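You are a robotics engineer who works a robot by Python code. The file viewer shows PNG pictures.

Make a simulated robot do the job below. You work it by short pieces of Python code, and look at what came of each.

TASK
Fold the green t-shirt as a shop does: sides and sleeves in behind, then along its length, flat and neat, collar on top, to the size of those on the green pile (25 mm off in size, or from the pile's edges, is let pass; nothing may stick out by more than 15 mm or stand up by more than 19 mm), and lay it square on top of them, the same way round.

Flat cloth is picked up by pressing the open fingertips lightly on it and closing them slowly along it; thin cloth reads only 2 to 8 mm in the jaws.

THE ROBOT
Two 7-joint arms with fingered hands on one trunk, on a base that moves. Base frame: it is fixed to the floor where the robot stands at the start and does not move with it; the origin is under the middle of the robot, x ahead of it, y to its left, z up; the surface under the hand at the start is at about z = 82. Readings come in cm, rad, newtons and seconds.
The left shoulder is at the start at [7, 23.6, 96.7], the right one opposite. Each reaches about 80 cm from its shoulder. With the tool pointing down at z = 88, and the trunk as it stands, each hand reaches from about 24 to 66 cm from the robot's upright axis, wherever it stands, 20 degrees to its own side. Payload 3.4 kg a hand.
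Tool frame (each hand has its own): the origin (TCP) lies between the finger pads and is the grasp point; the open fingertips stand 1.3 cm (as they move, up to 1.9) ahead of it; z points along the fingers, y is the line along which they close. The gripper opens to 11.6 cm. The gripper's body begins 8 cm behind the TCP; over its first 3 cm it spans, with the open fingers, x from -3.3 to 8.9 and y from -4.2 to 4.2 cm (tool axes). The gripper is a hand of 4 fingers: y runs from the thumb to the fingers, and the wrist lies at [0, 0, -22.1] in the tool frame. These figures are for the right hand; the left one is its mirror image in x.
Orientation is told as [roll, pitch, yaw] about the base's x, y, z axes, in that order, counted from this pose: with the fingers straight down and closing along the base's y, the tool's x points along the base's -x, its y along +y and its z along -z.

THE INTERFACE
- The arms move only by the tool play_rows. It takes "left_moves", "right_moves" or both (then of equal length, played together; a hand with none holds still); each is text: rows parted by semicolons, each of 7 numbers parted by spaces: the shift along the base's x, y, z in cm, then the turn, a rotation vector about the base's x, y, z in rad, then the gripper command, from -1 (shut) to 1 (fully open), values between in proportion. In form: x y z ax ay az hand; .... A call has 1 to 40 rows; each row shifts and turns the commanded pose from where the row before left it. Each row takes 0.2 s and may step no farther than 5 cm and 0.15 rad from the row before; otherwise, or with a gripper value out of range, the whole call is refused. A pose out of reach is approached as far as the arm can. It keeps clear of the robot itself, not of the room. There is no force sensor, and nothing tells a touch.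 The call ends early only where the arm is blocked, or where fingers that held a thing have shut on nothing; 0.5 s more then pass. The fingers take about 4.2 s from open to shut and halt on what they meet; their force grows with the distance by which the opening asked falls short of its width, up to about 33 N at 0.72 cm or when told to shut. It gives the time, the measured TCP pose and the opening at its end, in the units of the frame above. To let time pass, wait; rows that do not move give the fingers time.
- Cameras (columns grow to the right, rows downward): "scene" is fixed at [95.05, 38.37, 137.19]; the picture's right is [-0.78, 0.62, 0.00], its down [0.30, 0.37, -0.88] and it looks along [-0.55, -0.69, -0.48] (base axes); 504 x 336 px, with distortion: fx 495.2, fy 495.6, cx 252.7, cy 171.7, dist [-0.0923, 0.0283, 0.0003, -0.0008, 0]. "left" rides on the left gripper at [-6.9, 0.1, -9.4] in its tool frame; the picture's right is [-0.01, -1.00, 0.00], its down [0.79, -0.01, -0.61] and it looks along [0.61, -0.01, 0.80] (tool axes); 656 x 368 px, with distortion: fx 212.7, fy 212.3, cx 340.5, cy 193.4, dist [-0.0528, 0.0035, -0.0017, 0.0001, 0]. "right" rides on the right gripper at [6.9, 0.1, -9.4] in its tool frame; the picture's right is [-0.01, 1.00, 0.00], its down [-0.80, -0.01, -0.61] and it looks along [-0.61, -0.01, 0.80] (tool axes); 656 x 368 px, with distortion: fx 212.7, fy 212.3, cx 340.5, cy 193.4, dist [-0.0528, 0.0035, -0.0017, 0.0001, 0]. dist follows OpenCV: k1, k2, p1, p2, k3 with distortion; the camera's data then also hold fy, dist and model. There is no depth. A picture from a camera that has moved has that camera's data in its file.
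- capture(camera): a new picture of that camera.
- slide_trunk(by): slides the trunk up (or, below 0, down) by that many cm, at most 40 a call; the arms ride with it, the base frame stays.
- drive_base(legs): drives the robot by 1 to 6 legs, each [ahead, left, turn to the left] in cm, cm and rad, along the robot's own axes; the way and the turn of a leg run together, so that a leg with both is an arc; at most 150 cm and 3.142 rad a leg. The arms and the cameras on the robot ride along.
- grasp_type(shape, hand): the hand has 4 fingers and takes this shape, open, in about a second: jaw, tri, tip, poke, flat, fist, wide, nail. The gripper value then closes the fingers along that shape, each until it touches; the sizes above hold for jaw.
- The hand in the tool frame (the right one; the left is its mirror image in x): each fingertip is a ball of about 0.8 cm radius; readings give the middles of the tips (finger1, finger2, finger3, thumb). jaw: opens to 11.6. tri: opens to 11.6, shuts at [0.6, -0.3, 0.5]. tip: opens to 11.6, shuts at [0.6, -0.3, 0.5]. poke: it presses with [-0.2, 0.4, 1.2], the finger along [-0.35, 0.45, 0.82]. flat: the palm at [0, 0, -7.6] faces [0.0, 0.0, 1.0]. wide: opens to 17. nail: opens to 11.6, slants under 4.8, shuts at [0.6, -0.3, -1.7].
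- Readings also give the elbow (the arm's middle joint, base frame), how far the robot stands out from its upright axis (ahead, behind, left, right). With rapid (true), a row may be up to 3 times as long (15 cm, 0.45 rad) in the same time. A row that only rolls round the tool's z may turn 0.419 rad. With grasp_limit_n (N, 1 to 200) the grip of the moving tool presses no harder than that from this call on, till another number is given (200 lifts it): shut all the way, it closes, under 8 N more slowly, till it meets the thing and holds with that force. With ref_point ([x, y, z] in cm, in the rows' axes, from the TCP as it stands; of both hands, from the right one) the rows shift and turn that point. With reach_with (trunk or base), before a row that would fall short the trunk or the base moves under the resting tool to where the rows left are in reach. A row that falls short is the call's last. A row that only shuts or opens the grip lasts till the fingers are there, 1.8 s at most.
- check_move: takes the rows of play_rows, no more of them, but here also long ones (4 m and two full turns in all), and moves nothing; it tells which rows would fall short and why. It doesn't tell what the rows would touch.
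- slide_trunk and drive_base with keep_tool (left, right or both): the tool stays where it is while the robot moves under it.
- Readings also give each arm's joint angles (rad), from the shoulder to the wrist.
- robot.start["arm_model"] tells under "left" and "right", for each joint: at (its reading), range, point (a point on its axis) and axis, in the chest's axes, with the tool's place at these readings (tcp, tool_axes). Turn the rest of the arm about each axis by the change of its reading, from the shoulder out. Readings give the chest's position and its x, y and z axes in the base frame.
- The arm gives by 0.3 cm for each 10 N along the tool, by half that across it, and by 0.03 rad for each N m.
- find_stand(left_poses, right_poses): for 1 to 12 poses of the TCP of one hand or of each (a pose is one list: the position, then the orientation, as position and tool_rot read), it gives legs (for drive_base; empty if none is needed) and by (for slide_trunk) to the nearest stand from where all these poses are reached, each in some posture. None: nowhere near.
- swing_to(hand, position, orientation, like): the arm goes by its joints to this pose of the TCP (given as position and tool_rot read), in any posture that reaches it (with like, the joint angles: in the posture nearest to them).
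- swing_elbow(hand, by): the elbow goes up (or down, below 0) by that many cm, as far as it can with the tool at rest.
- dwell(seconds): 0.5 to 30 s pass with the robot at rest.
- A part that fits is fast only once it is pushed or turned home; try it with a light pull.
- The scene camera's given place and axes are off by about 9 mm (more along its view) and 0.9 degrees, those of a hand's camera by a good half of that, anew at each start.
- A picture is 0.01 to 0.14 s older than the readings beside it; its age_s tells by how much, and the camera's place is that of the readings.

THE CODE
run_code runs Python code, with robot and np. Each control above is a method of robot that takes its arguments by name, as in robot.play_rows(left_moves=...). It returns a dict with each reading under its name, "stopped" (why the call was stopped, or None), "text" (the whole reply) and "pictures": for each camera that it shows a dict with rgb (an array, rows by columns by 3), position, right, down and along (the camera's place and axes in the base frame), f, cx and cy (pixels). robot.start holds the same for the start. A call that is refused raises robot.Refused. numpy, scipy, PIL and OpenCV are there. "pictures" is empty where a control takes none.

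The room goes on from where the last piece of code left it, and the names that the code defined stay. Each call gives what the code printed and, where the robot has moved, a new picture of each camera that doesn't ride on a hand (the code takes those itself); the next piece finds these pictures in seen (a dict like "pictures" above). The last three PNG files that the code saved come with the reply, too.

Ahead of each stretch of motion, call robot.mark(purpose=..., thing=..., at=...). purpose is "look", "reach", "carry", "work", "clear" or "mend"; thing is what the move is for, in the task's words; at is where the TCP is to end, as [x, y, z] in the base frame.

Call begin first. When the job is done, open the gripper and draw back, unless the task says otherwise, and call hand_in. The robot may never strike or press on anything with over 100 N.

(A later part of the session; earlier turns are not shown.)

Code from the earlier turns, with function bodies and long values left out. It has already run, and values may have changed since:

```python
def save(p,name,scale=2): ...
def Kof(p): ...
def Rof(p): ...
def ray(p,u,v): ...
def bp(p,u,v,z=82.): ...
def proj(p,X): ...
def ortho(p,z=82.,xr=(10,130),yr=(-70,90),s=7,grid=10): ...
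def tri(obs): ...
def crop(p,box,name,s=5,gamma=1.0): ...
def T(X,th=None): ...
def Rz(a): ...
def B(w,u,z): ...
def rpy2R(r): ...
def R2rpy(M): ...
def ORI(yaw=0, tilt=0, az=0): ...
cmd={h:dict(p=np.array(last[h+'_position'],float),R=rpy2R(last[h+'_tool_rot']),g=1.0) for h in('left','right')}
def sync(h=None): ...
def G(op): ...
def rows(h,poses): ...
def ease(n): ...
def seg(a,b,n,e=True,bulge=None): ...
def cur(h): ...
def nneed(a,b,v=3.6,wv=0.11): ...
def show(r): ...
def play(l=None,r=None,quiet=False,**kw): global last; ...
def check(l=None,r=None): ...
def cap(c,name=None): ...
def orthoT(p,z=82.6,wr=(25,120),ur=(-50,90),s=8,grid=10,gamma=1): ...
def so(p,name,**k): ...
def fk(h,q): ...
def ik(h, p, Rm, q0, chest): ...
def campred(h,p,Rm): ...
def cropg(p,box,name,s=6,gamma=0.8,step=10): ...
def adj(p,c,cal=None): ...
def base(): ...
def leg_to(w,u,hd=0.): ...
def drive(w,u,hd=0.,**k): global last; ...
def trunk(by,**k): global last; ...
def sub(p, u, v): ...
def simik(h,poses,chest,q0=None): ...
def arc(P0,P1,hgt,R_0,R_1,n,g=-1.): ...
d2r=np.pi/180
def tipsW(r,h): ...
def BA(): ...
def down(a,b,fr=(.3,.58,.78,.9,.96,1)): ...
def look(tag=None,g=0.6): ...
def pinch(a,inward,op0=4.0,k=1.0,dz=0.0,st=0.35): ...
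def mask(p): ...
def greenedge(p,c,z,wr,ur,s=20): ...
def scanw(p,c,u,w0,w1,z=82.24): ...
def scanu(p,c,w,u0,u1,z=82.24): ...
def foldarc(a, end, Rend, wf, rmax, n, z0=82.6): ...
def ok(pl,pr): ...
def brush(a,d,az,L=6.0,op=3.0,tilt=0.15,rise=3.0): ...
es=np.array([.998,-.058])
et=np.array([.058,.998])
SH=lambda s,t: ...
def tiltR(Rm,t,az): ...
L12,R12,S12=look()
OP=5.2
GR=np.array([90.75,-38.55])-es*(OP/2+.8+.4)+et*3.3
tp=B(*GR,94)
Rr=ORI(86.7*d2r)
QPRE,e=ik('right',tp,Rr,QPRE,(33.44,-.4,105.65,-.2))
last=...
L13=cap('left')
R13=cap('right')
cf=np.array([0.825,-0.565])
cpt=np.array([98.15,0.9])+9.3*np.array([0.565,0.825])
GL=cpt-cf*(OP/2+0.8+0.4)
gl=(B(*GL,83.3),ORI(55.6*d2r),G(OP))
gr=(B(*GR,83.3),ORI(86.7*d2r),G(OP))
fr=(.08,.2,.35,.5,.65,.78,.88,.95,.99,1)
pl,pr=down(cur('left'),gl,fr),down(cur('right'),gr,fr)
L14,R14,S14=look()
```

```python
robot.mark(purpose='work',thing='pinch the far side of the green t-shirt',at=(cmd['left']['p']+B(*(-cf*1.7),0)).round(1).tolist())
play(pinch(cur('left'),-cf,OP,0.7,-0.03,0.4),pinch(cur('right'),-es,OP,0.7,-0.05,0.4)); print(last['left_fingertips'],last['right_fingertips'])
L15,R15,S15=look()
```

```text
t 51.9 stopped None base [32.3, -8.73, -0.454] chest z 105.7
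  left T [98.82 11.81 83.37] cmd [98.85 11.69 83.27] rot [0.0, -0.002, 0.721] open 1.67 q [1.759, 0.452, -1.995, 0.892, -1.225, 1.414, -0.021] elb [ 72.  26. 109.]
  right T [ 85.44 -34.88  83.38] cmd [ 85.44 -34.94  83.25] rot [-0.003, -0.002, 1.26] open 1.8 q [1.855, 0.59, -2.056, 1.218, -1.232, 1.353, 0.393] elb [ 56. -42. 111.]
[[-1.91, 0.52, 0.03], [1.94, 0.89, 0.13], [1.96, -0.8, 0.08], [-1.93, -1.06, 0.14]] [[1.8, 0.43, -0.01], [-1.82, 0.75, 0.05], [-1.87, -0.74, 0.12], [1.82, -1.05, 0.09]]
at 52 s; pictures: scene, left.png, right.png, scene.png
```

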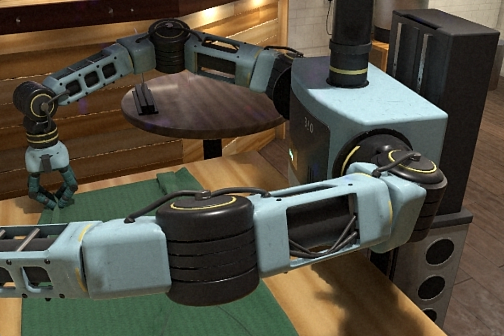

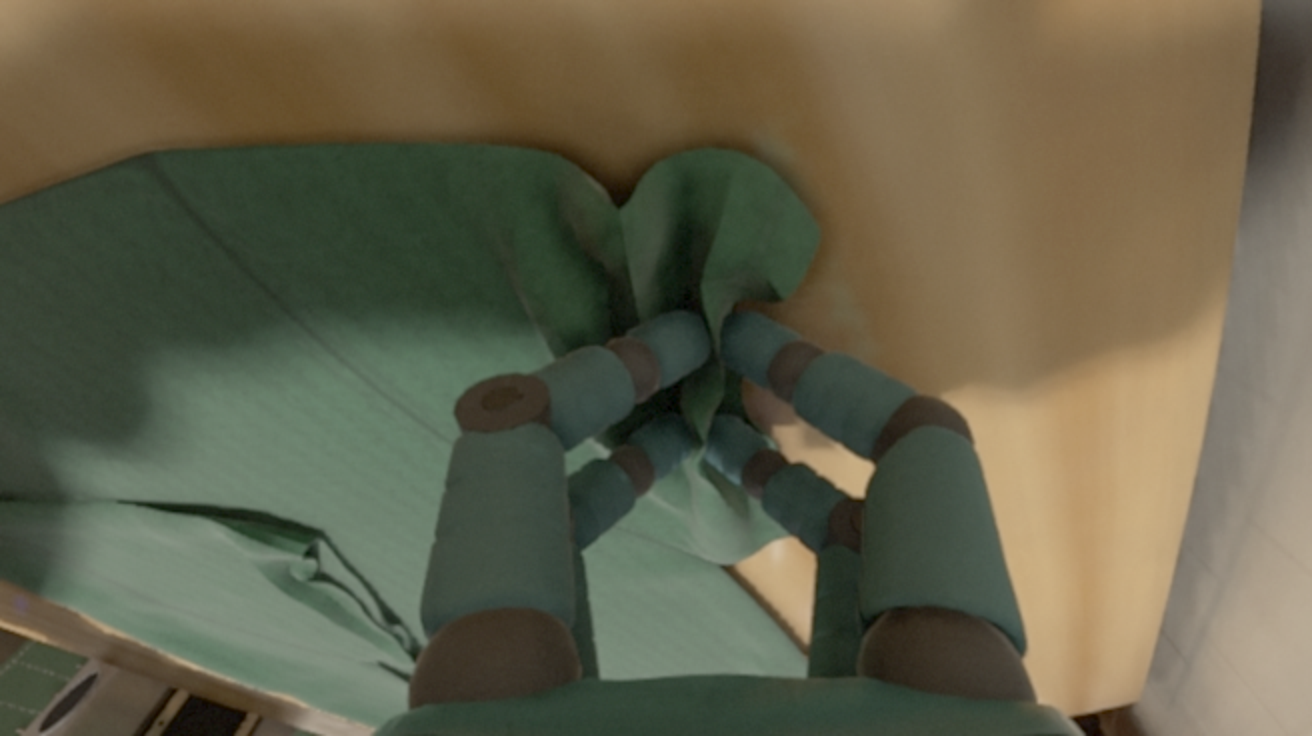

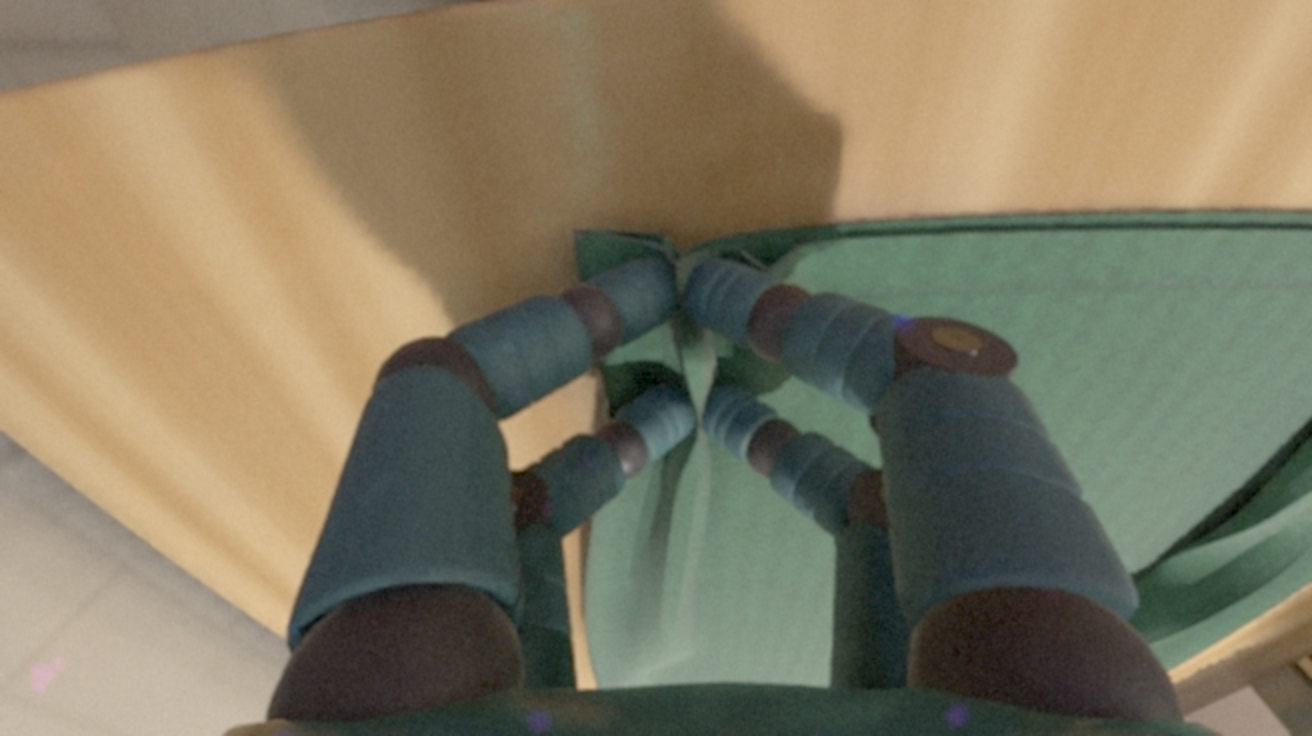

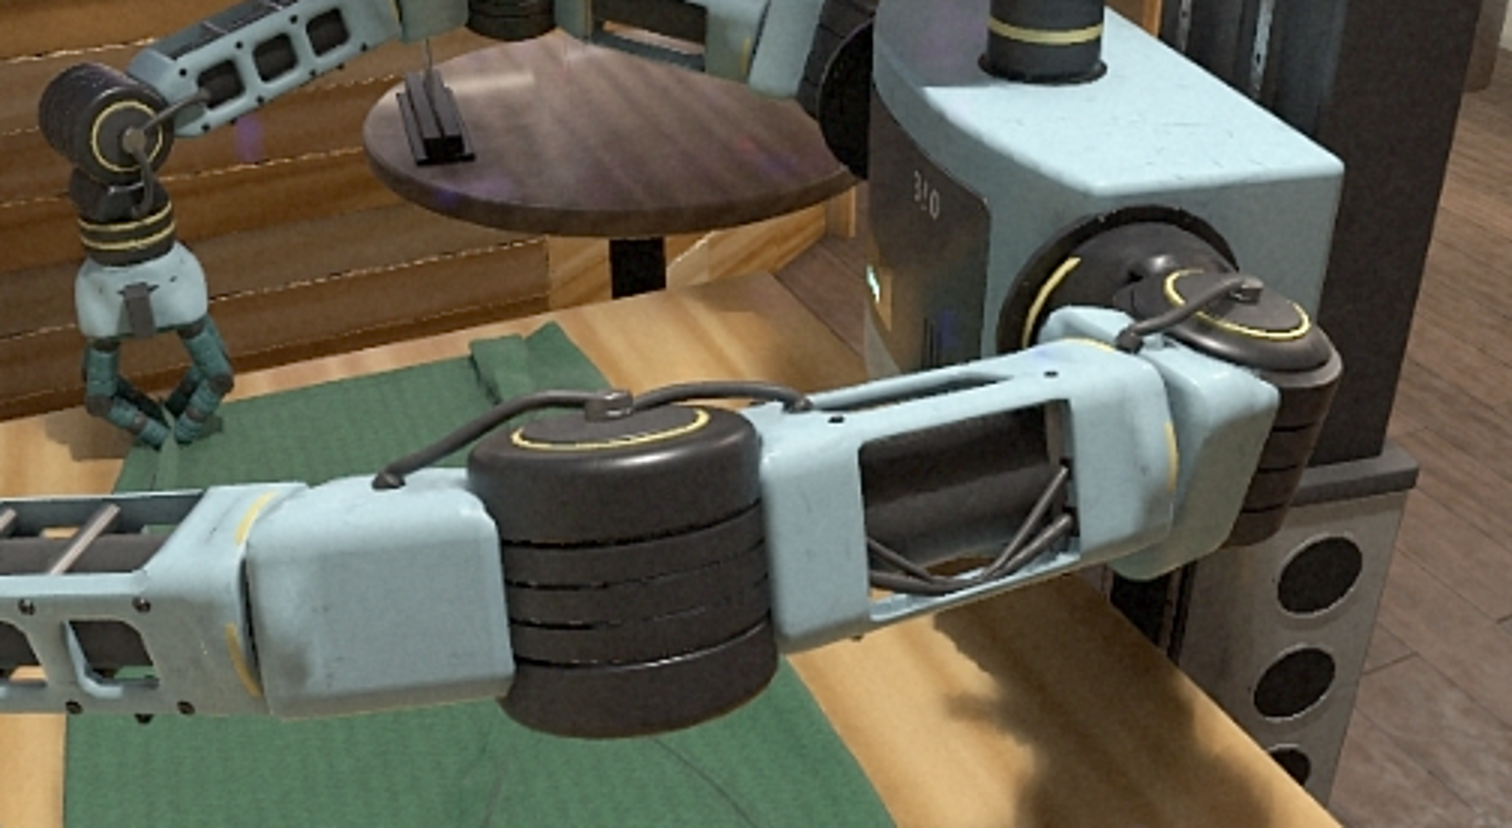

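```python
pl=foldarc(cur('left'),(84.5,12.3,96.8),ORI(85*d2r),83.2,14.6,8)
pr=foldarc(cur('right'),(80.8,-34.5,87.6),ORI(86.7*d2r),80.2,5.1,8)
for x,y in zip(pl,pr): print(T(x[0]).round(1),T(y[0]).round(1),np.linalg.norm(x[0]-y[0]).round(1))
ok(pl,pr)
robot.mark(purpose='work',thing='fold the far side and sleeve of the green t-shirt in',at=B(68.3,13.3,84.6).round(1).tolist())
play(pl,pr); L16,R16,S16=look()
print('near fold',[(u,scanw(S12,'scene',u,59,50,82.6),scanw(S16,'scene',u,59,50,82.6)) for u in(-30,-20,-10,-2,3,8,12,16)])
```

```text
[98.5 11.7 85.1] [ 85.3 -34.9  83.8] 48.5
[97.6 11.8 87.5] [ 85.  -34.9  84.6] 48.4
[96.  11.9 90.2] [ 84.5 -34.8  85.4] 48.3
[93.8 12.  92.7] [ 83.8 -34.7  86.2] 48.2
[91.1 12.1 94.6] [ 82.9 -34.6  86.9] 48.1
[88.5 12.2 95.9] [ 82.1 -34.6  87.3] 48.0
[86.2 12.3 96.6] [ 81.3 -34.5  87.5] 47.9
[84.5 12.3 96.8] [ 80.8 -34.5  87.6] 47.8
t 54.9 stopped None base [32.29, -8.73, -0.454] chest z 105.73
  left T [84.41 12.4  96.88] cmd [84.5 12.3 96.8] rot [0.002, -0.005, 1.231] open 1.67 q [2.224, 0.819, -1.998, 1.693, -1.141, 1.597, 0.895] elb [ 65.  36. 117.]
  right T [ 80.8  -34.43  87.64] cmd [ 80.8 -34.5  87.6] rot [0.0, 0.007, 1.262] open 1.8 q [1.998, 0.745, -2.051, 1.496, -1.253, 1.422, 0.511] elb [ 52. -45. 114.]
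near fold [(-30, np.float64(54.27), np.float64(58.25)), (-20, np.float64(54.22), np.float64(57.29)), (-10, np.float64(54.53), np.float64(56.99)), (-2, np.float64(54.88), np.float64(52.77)), (3, np.float64(55.13), np.float64(52.01)), (8, np.float64(55.28), np.float64(55.93)), (12, np.float64(55.38), np.float64(56.03)), (16, np.float64(55.48), np.float64(56.08))]
at 55 s; pictures: scene, left.png, right.png, scene.png
```

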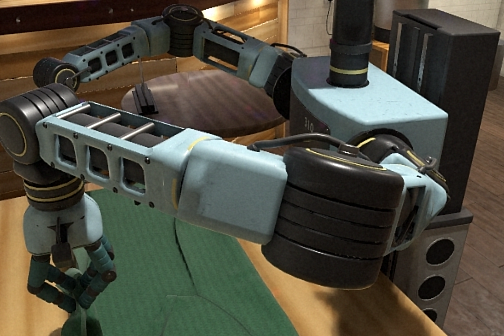

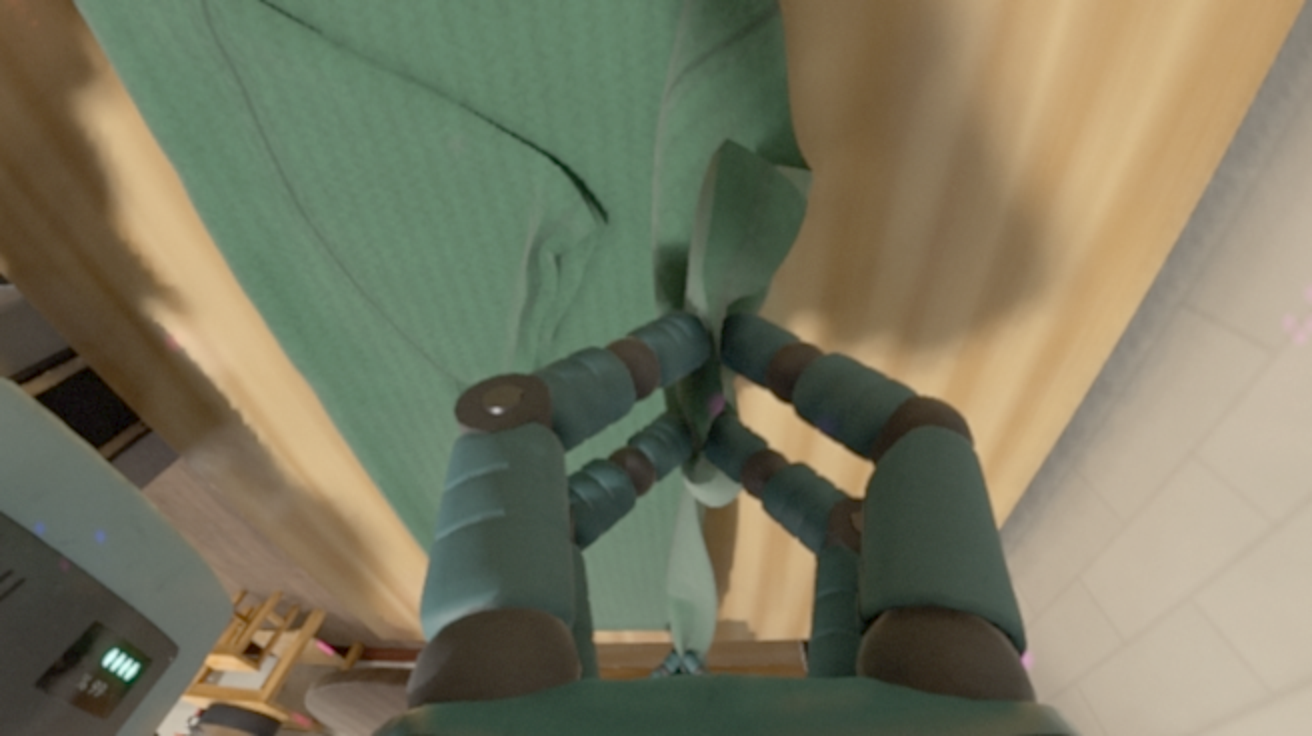

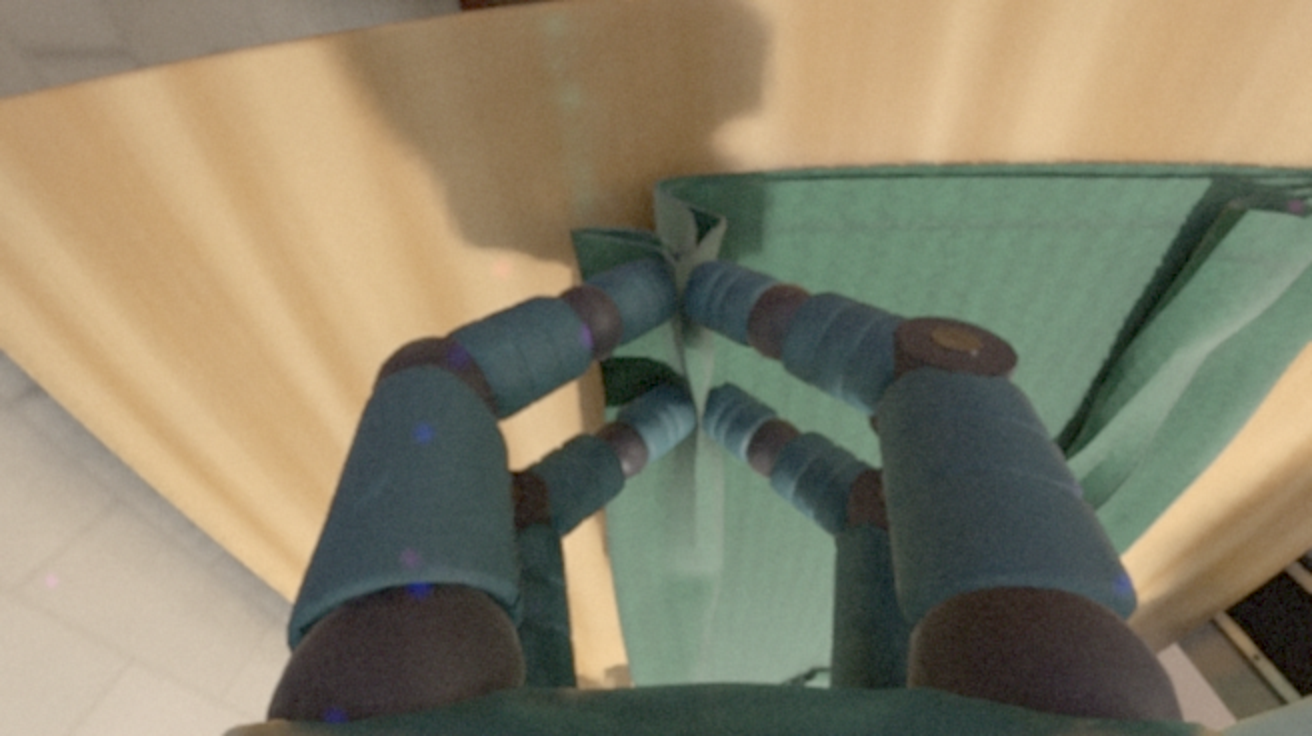

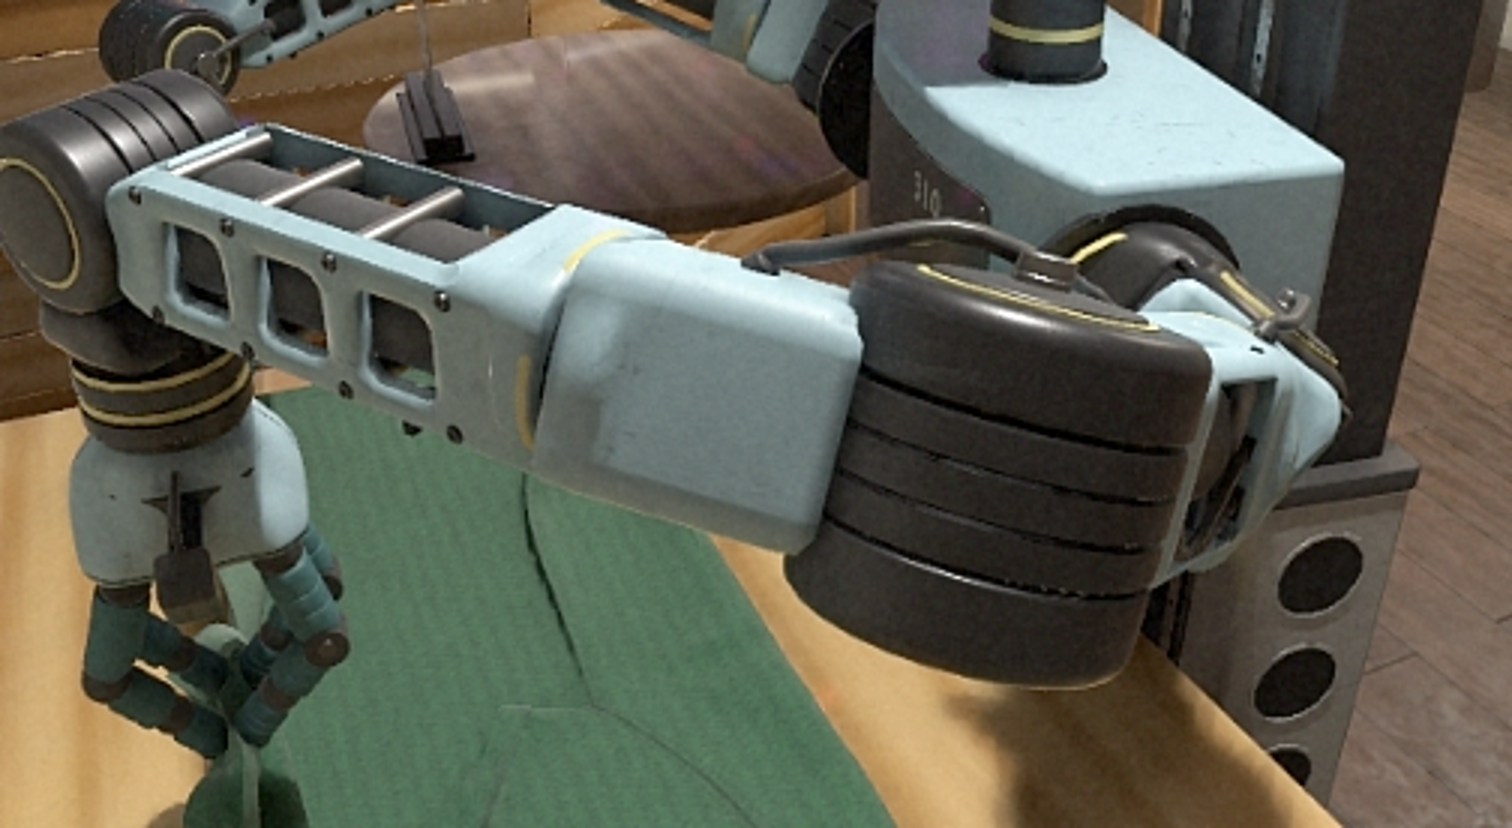

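```python
pl=foldarc(cur('left'),(68.0,13.2,84.7),tiltR(ORI(117*d2r),.15,np.pi+.48),83.2,14.6,9)
pr=foldarc(cur('right'),(76.5,-34.4,84.4),ORI(86.7*d2r),80.2,4.8,9)
print([np.linalg.norm(x[0]-y[0]).round(1) for x,y in zip(pl,pr)])
ok(pl,pr)
play(pl,pr); L17,R17,S17=look()
print('far fold',[(u,scanw(S17,'scene',u,78,88,82.6)) for u in(-35,-30,-20,-10,-2,3)])
print('near fold',[(u,scanw(S17,'scene',u,59,50,82.6)) for u in(-30,-20,-10,-2,3,8,12,16)])
```

```text
[np.float64(47.8), np.float64(47.8), np.float64(47.8), np.float64(47.9), np.float64(47.9), np.float64(48.0), np.float64(48.1), np.float64(48.3), np.float64(48.4)]
t 57.9 stopped None base [32.29, -8.73, -0.454] chest z 105.59
  left T [67.86 13.23 84.78] cmd [68.  13.2 84.7] rot [0.148, -0.002, 1.787] open 1.65 q [2.185, 1.168, -2.164, 2.388, -1.281, 1.361, 1.777] elb [ 61.  43. 112.]
  right T [ 76.55 -34.4   84.5 ] cmd [ 76.5 -34.4  84.4] rot [0.0, 0.007, 1.262] open 1.8 q [2.028, 0.871, -2.124, 1.723, -1.314, 1.346, 0.599] elb [ 49. -47. 113.]
far fold [(-35, np.float64(83.08)), (-30, np.float64(80.91)), (-20, np.float64(82.07)), (-10, np.float64(82.27)), (-2, np.float64(82.67)), (3, np.float64(82.62))]
near fold [(-30, np.float64(55.33)), (-20, np.float64(53.67)), (-10, np.float64(58.3)), (-2, np.float64(53.82)), (3, np.float64(57.04)), (8, np.float64(58.8)), (12, np.float64(56.59)), (16, np.float64(57.69))]
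at 60 s; pictures: scene, left.png, right.png, scene.png
```

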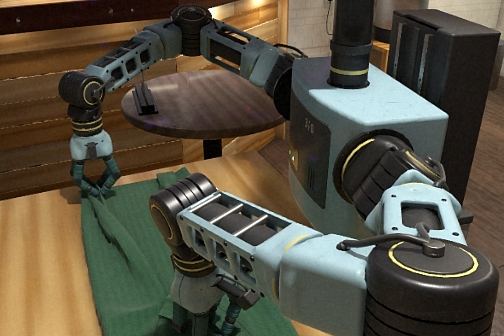

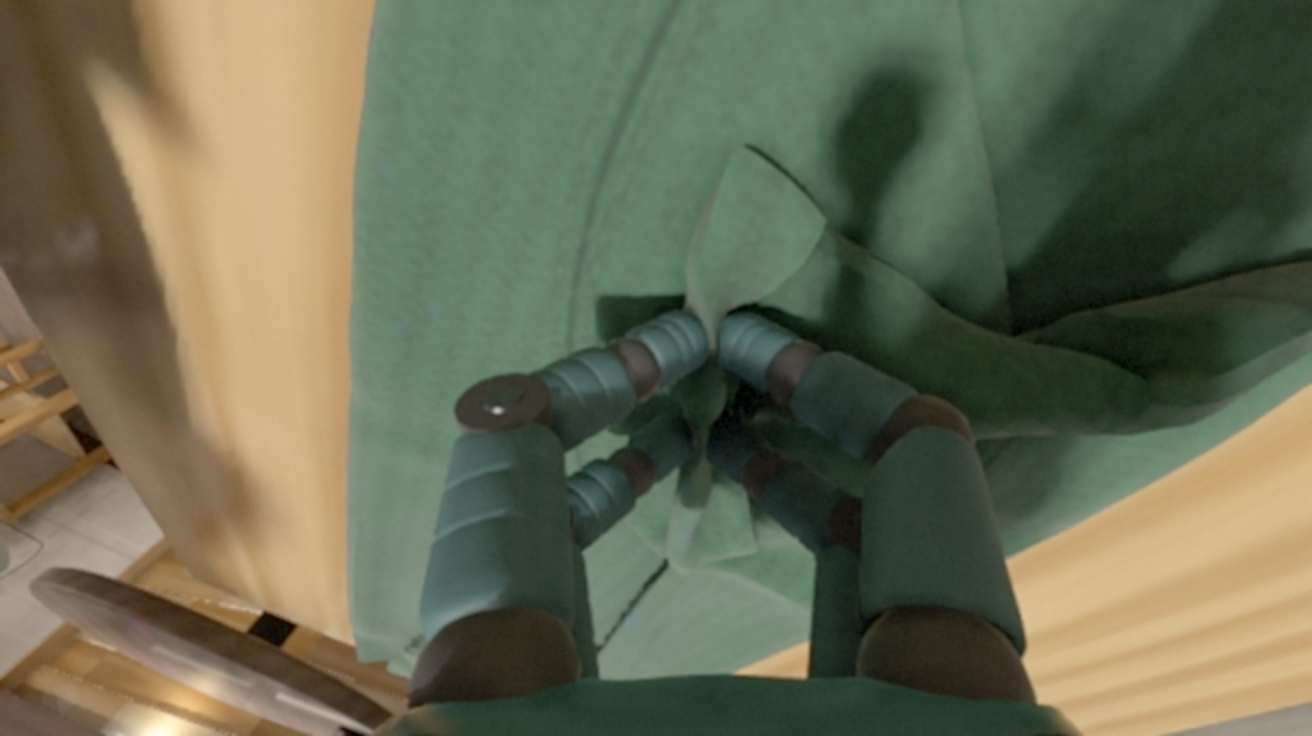

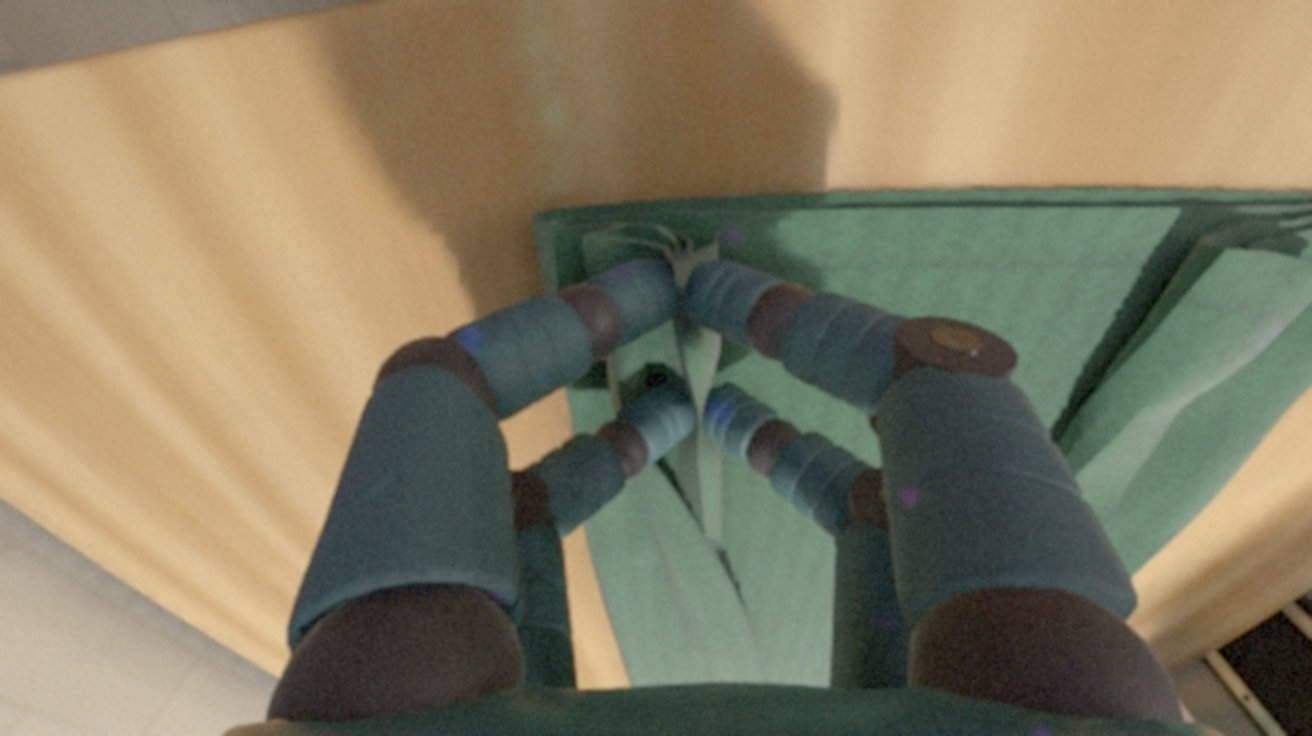

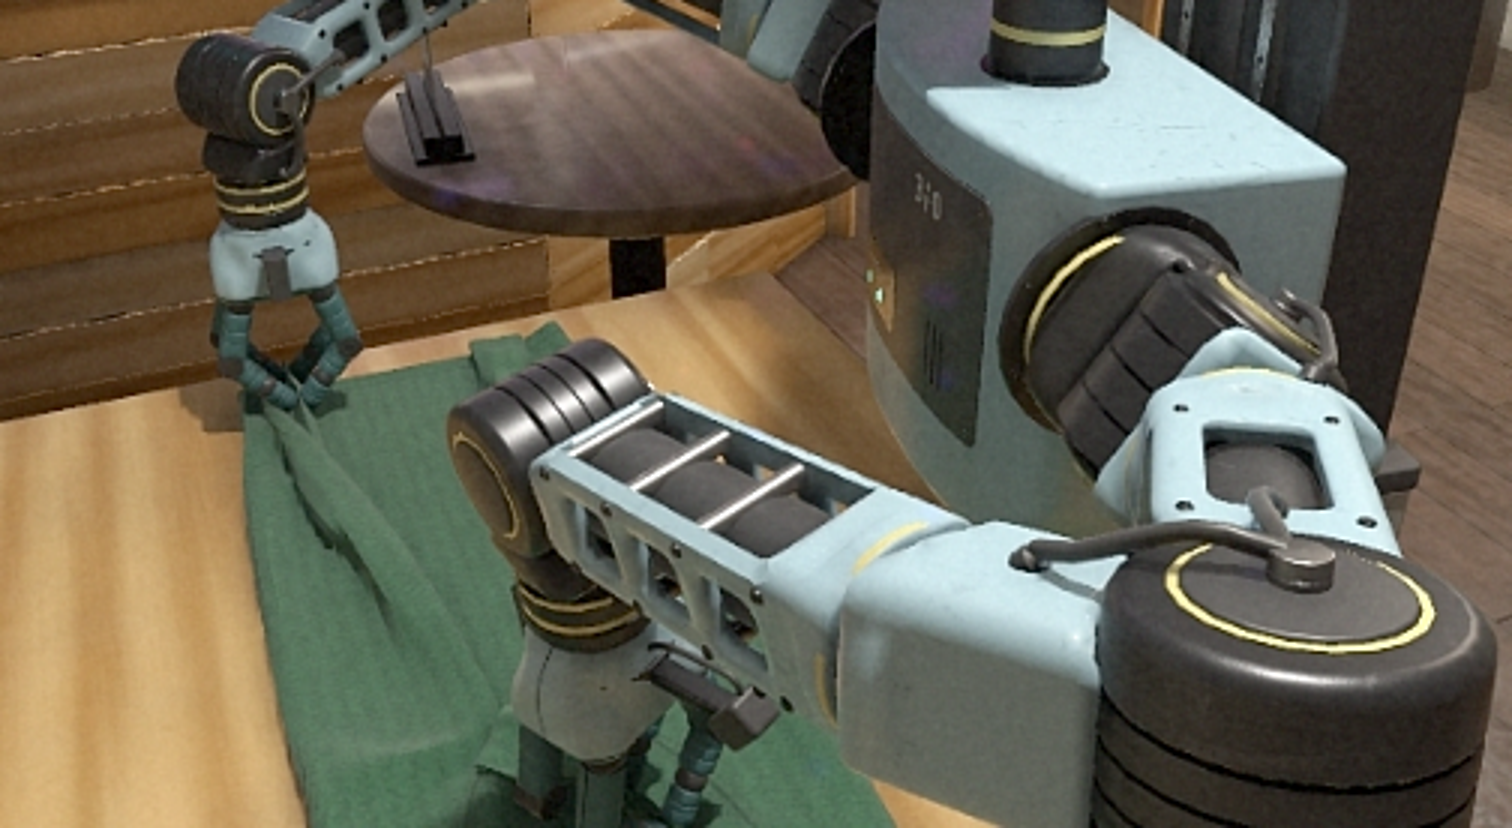

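```python
so(adj(L17,'left'),'a.png',z=83.0,wr=(50,95),ur=(-10,35),s=22,grid=5,gamma=.55)
cropg(L17,(320,0,656,300),'b.png',4,0.5)
```

```text
at 60 s; pictures: a.png, b.png
```

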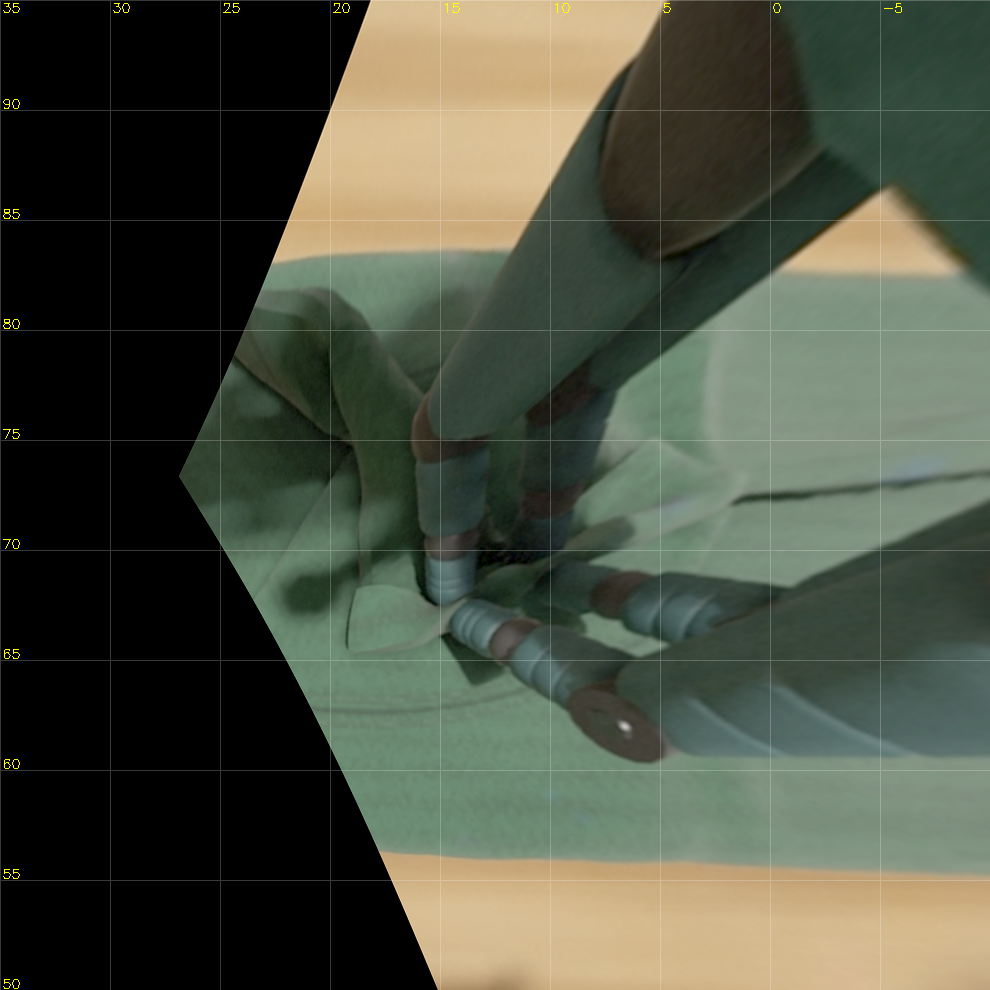

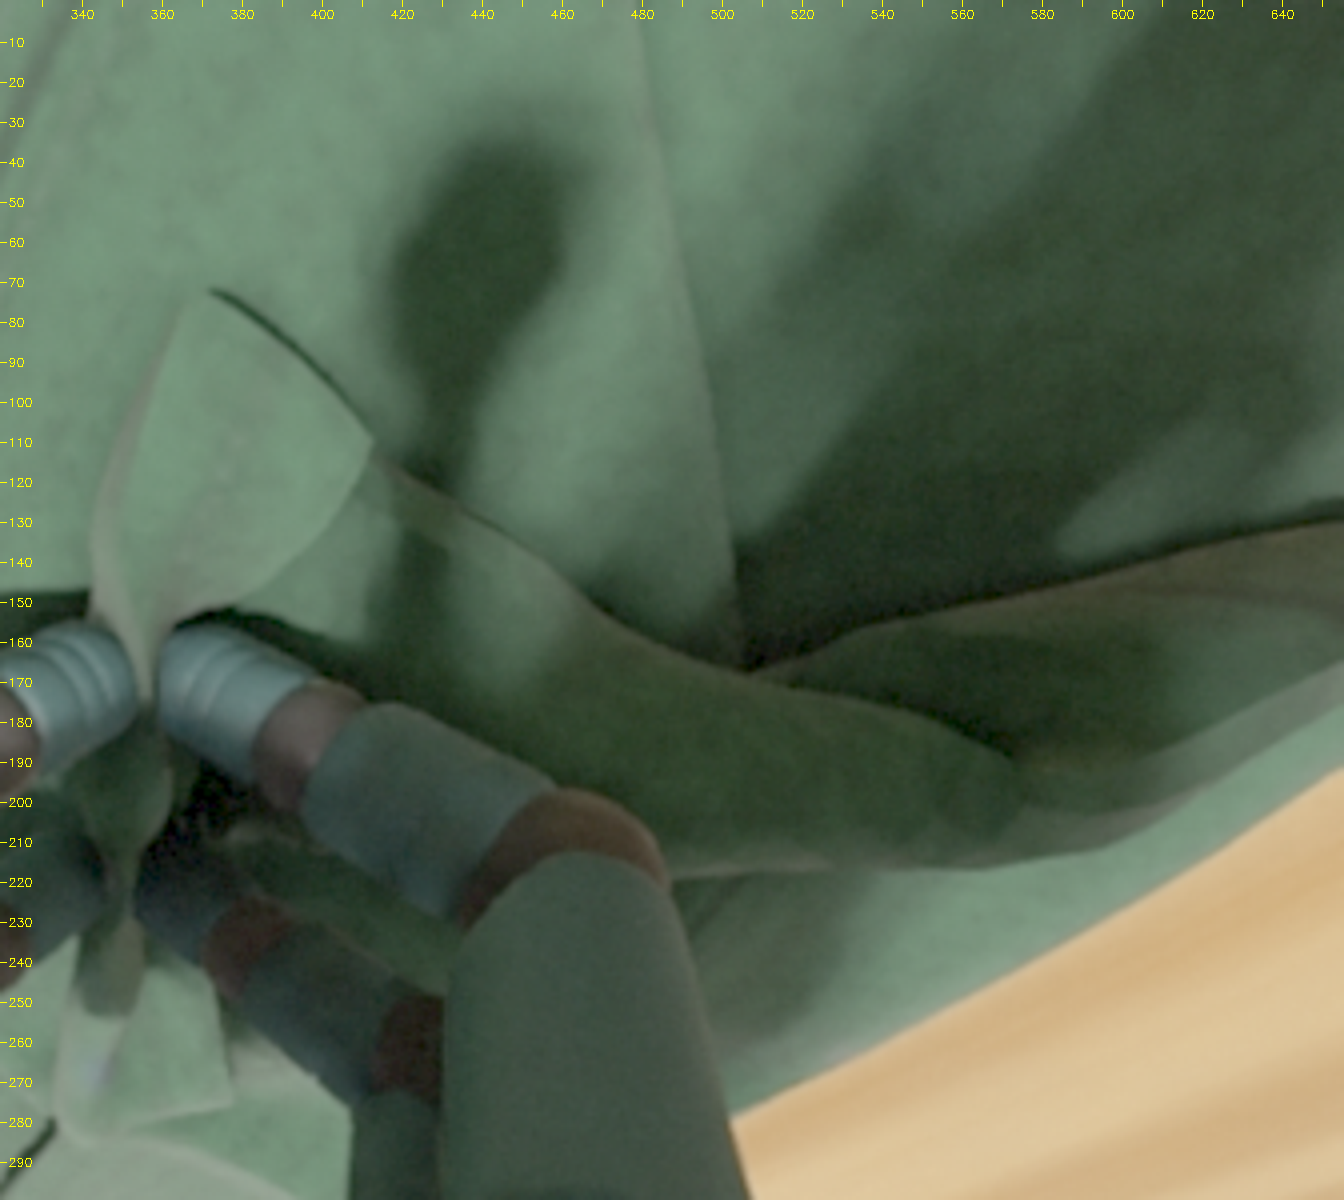

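```python
pl=brush(cur('left'),[-.885,-.466],np.pi+.48,L=6.0,tilt=0.13,rise=2.5); a=cur('right'); pr=brush((a[0]+[0,0,.15],a[1],a[2]),-es,0,L=5.5,tilt=0.0,rise=2.5)
le=(B(71,21,94),ORI(100*d2r),G(3.0)); re=(B(71,-33,94),ORI(86.7*d2r),G(3.0))
pl+=seg(pl[-1],le,5,bulge=[0,0,1.5]); pr+=seg(pr[-1],re,5)
ok(pl,pr)
robot.mark(purpose='clear',thing='far flap of the green t-shirt',at=le[0].round(1).tolist())
play(pl,pr); L18,R18,S18=look()
```

```text
t 64.8 stopped None base [32.29, -8.73, -0.454] chest z 105.63
  left T [70.84 21.08 94.06] cmd [71. 21. 94.] rot [0.002, 0.002, 1.492] open 3.04 q [2.323, 1.422, -1.941, 2.339, -1.23, 1.765, 1.302] elb [ 56.  47. 110.]
  right T [ 71.05 -33.05  94.09] cmd [ 71. -33.  94.] rot [0.0, 0.007, 1.262] open 2.98 q [2.25, 1.005, -2.035, 1.92, -1.21, 1.576, 0.688] elb [ 45. -49. 115.]
at 65 s; pictures: scene, left.png, right.png, scene.png
```

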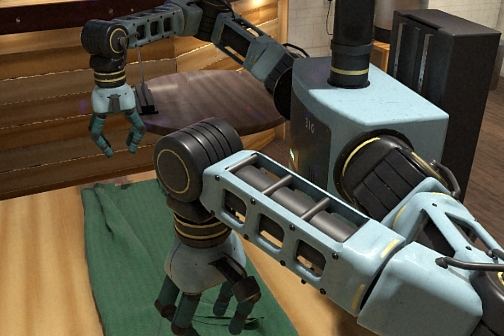

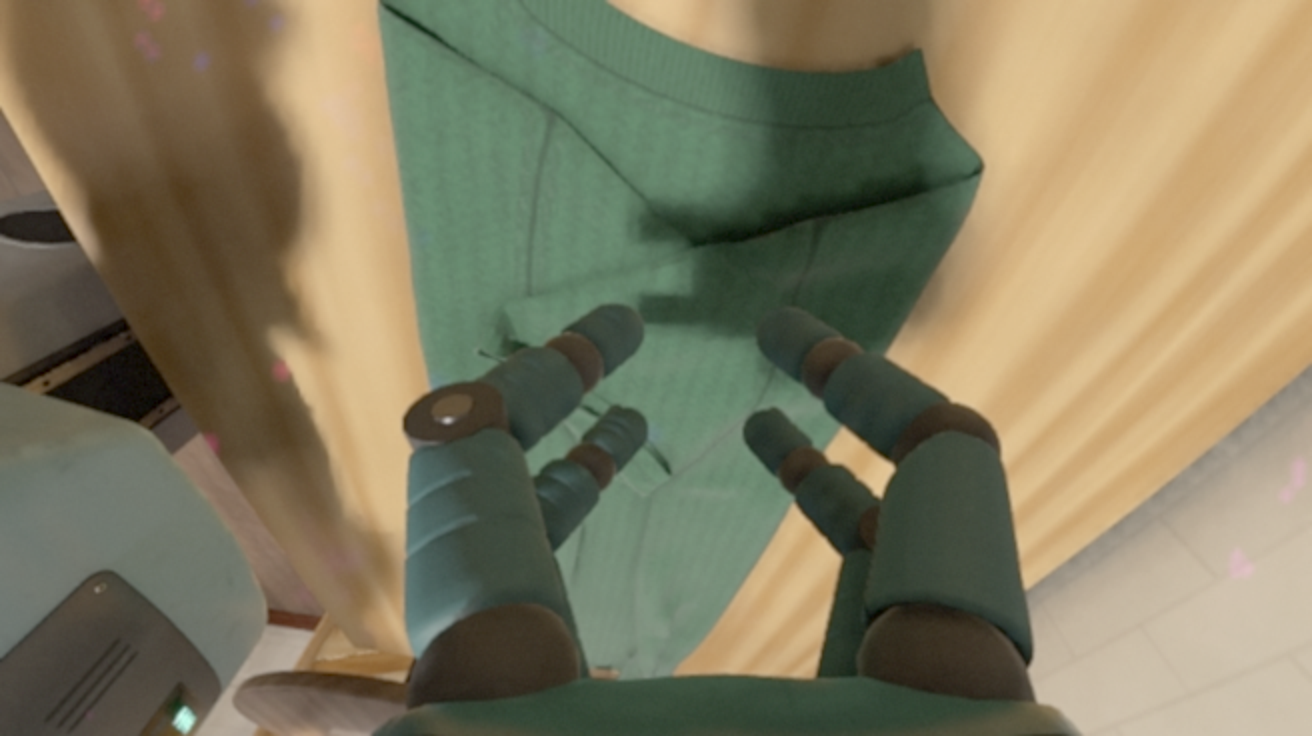

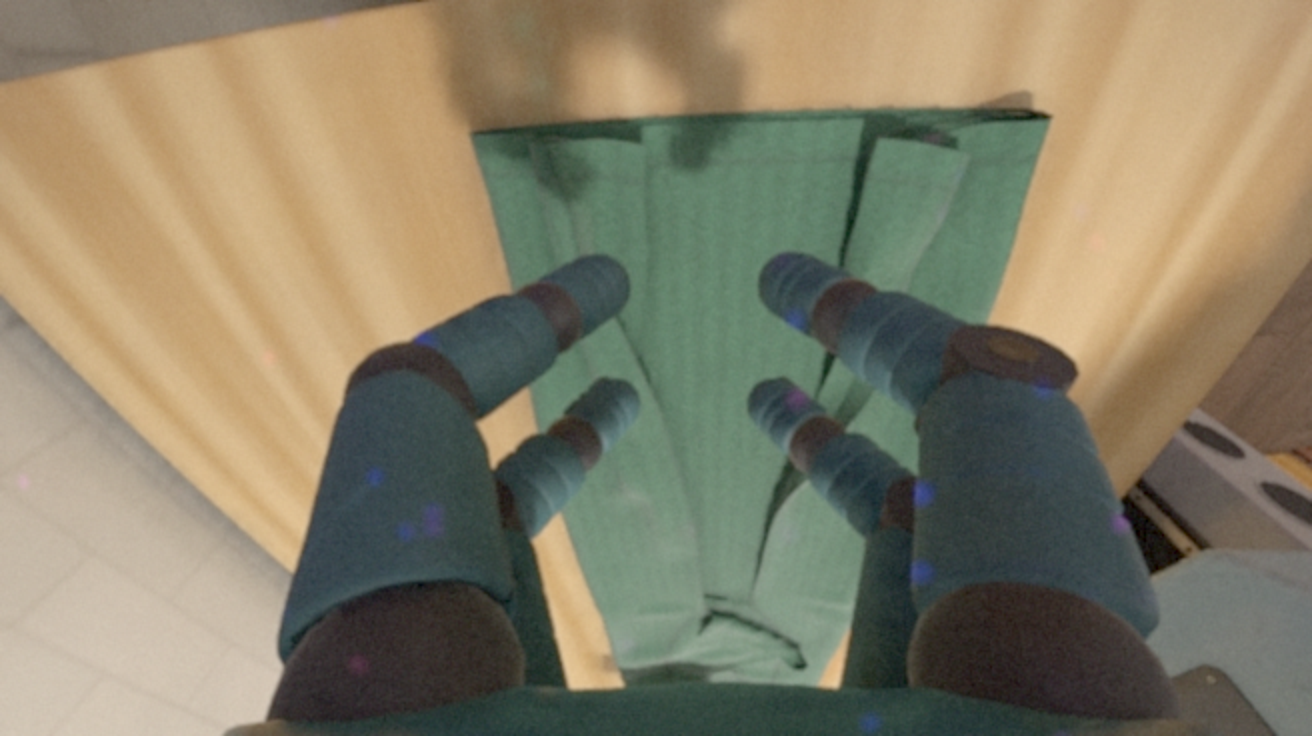

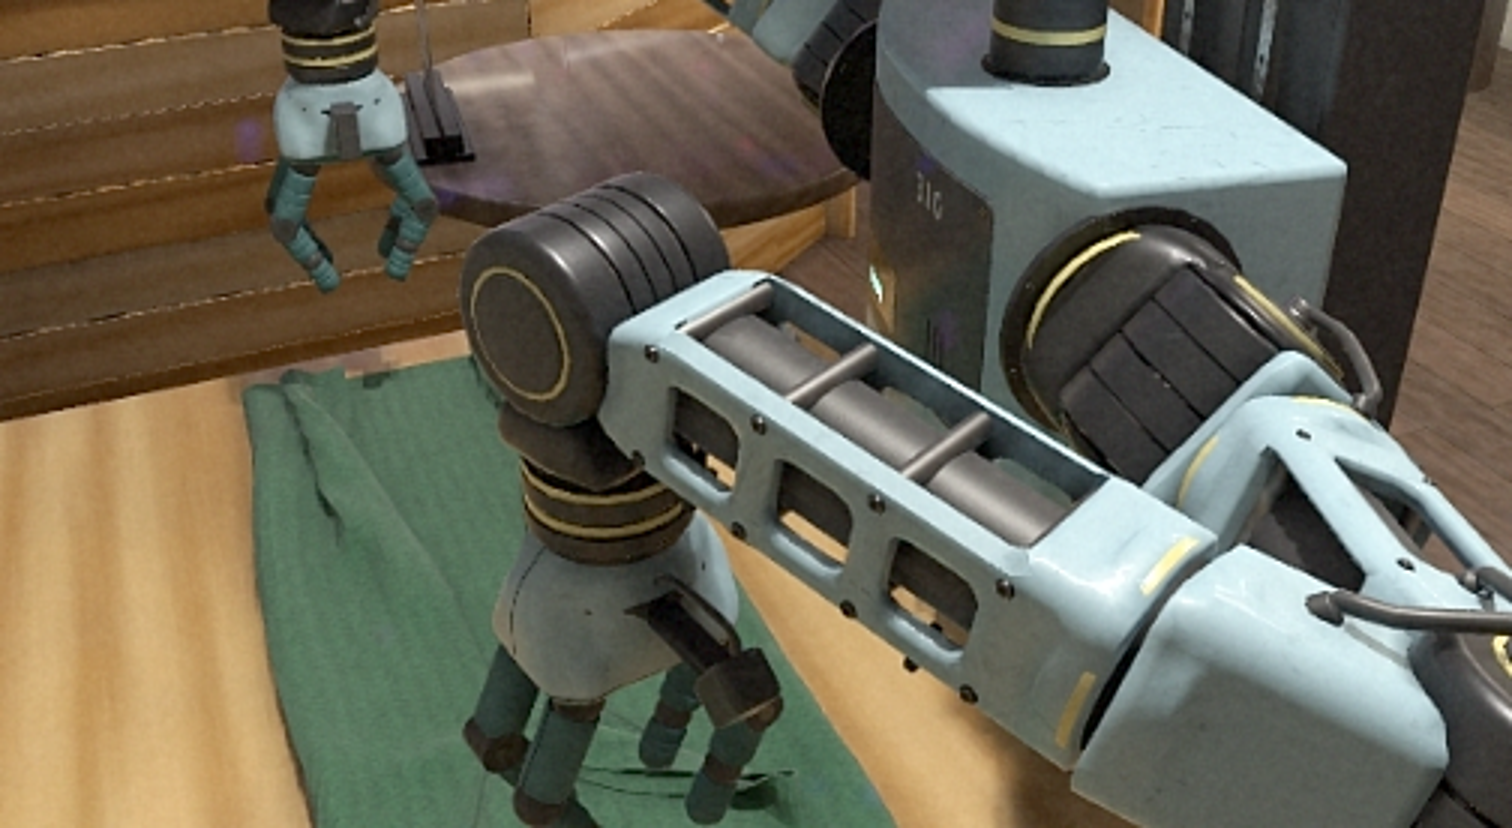

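```python
so(adj(L18,'left'),'a.png',z=82.6,wr=(48,92),ur=(-15,38),s=20,grid=5,gamma=.6)
so(adj(R18,'right'),'b.png',z=82.6,wr=(48,92),ur=(-42,20),s=18,grid=5,gamma=.6)
so(adj(S18,'scene'),'c.png',z=82.6,wr=(48,92),ur=(-42,20),s=14,grid=5,gamma=.7)
q=adj(L18,'left'); print([T(bp(q,*a,82.4)).round(1) for a in[(460,24),(491,82),(189,2)]])
q=adj(R18,'right'); print([T(bp(q,*a,82.5)).round(1) for a in[(235.5,66),(525,58),(380,56)]])
```

```text
[array([78. , 31.4, 82.4]), array([83. , 28.1, 82.4]), array([56.5, 28.8, 82.4])]
[array([ 80.2, -37.9,  82.5]), array([ 55.3, -37.1,  82.5]), array([ 67.8, -37.7,  82.5])]
at 65 s; pictures: a.png, b.png, c.png
```

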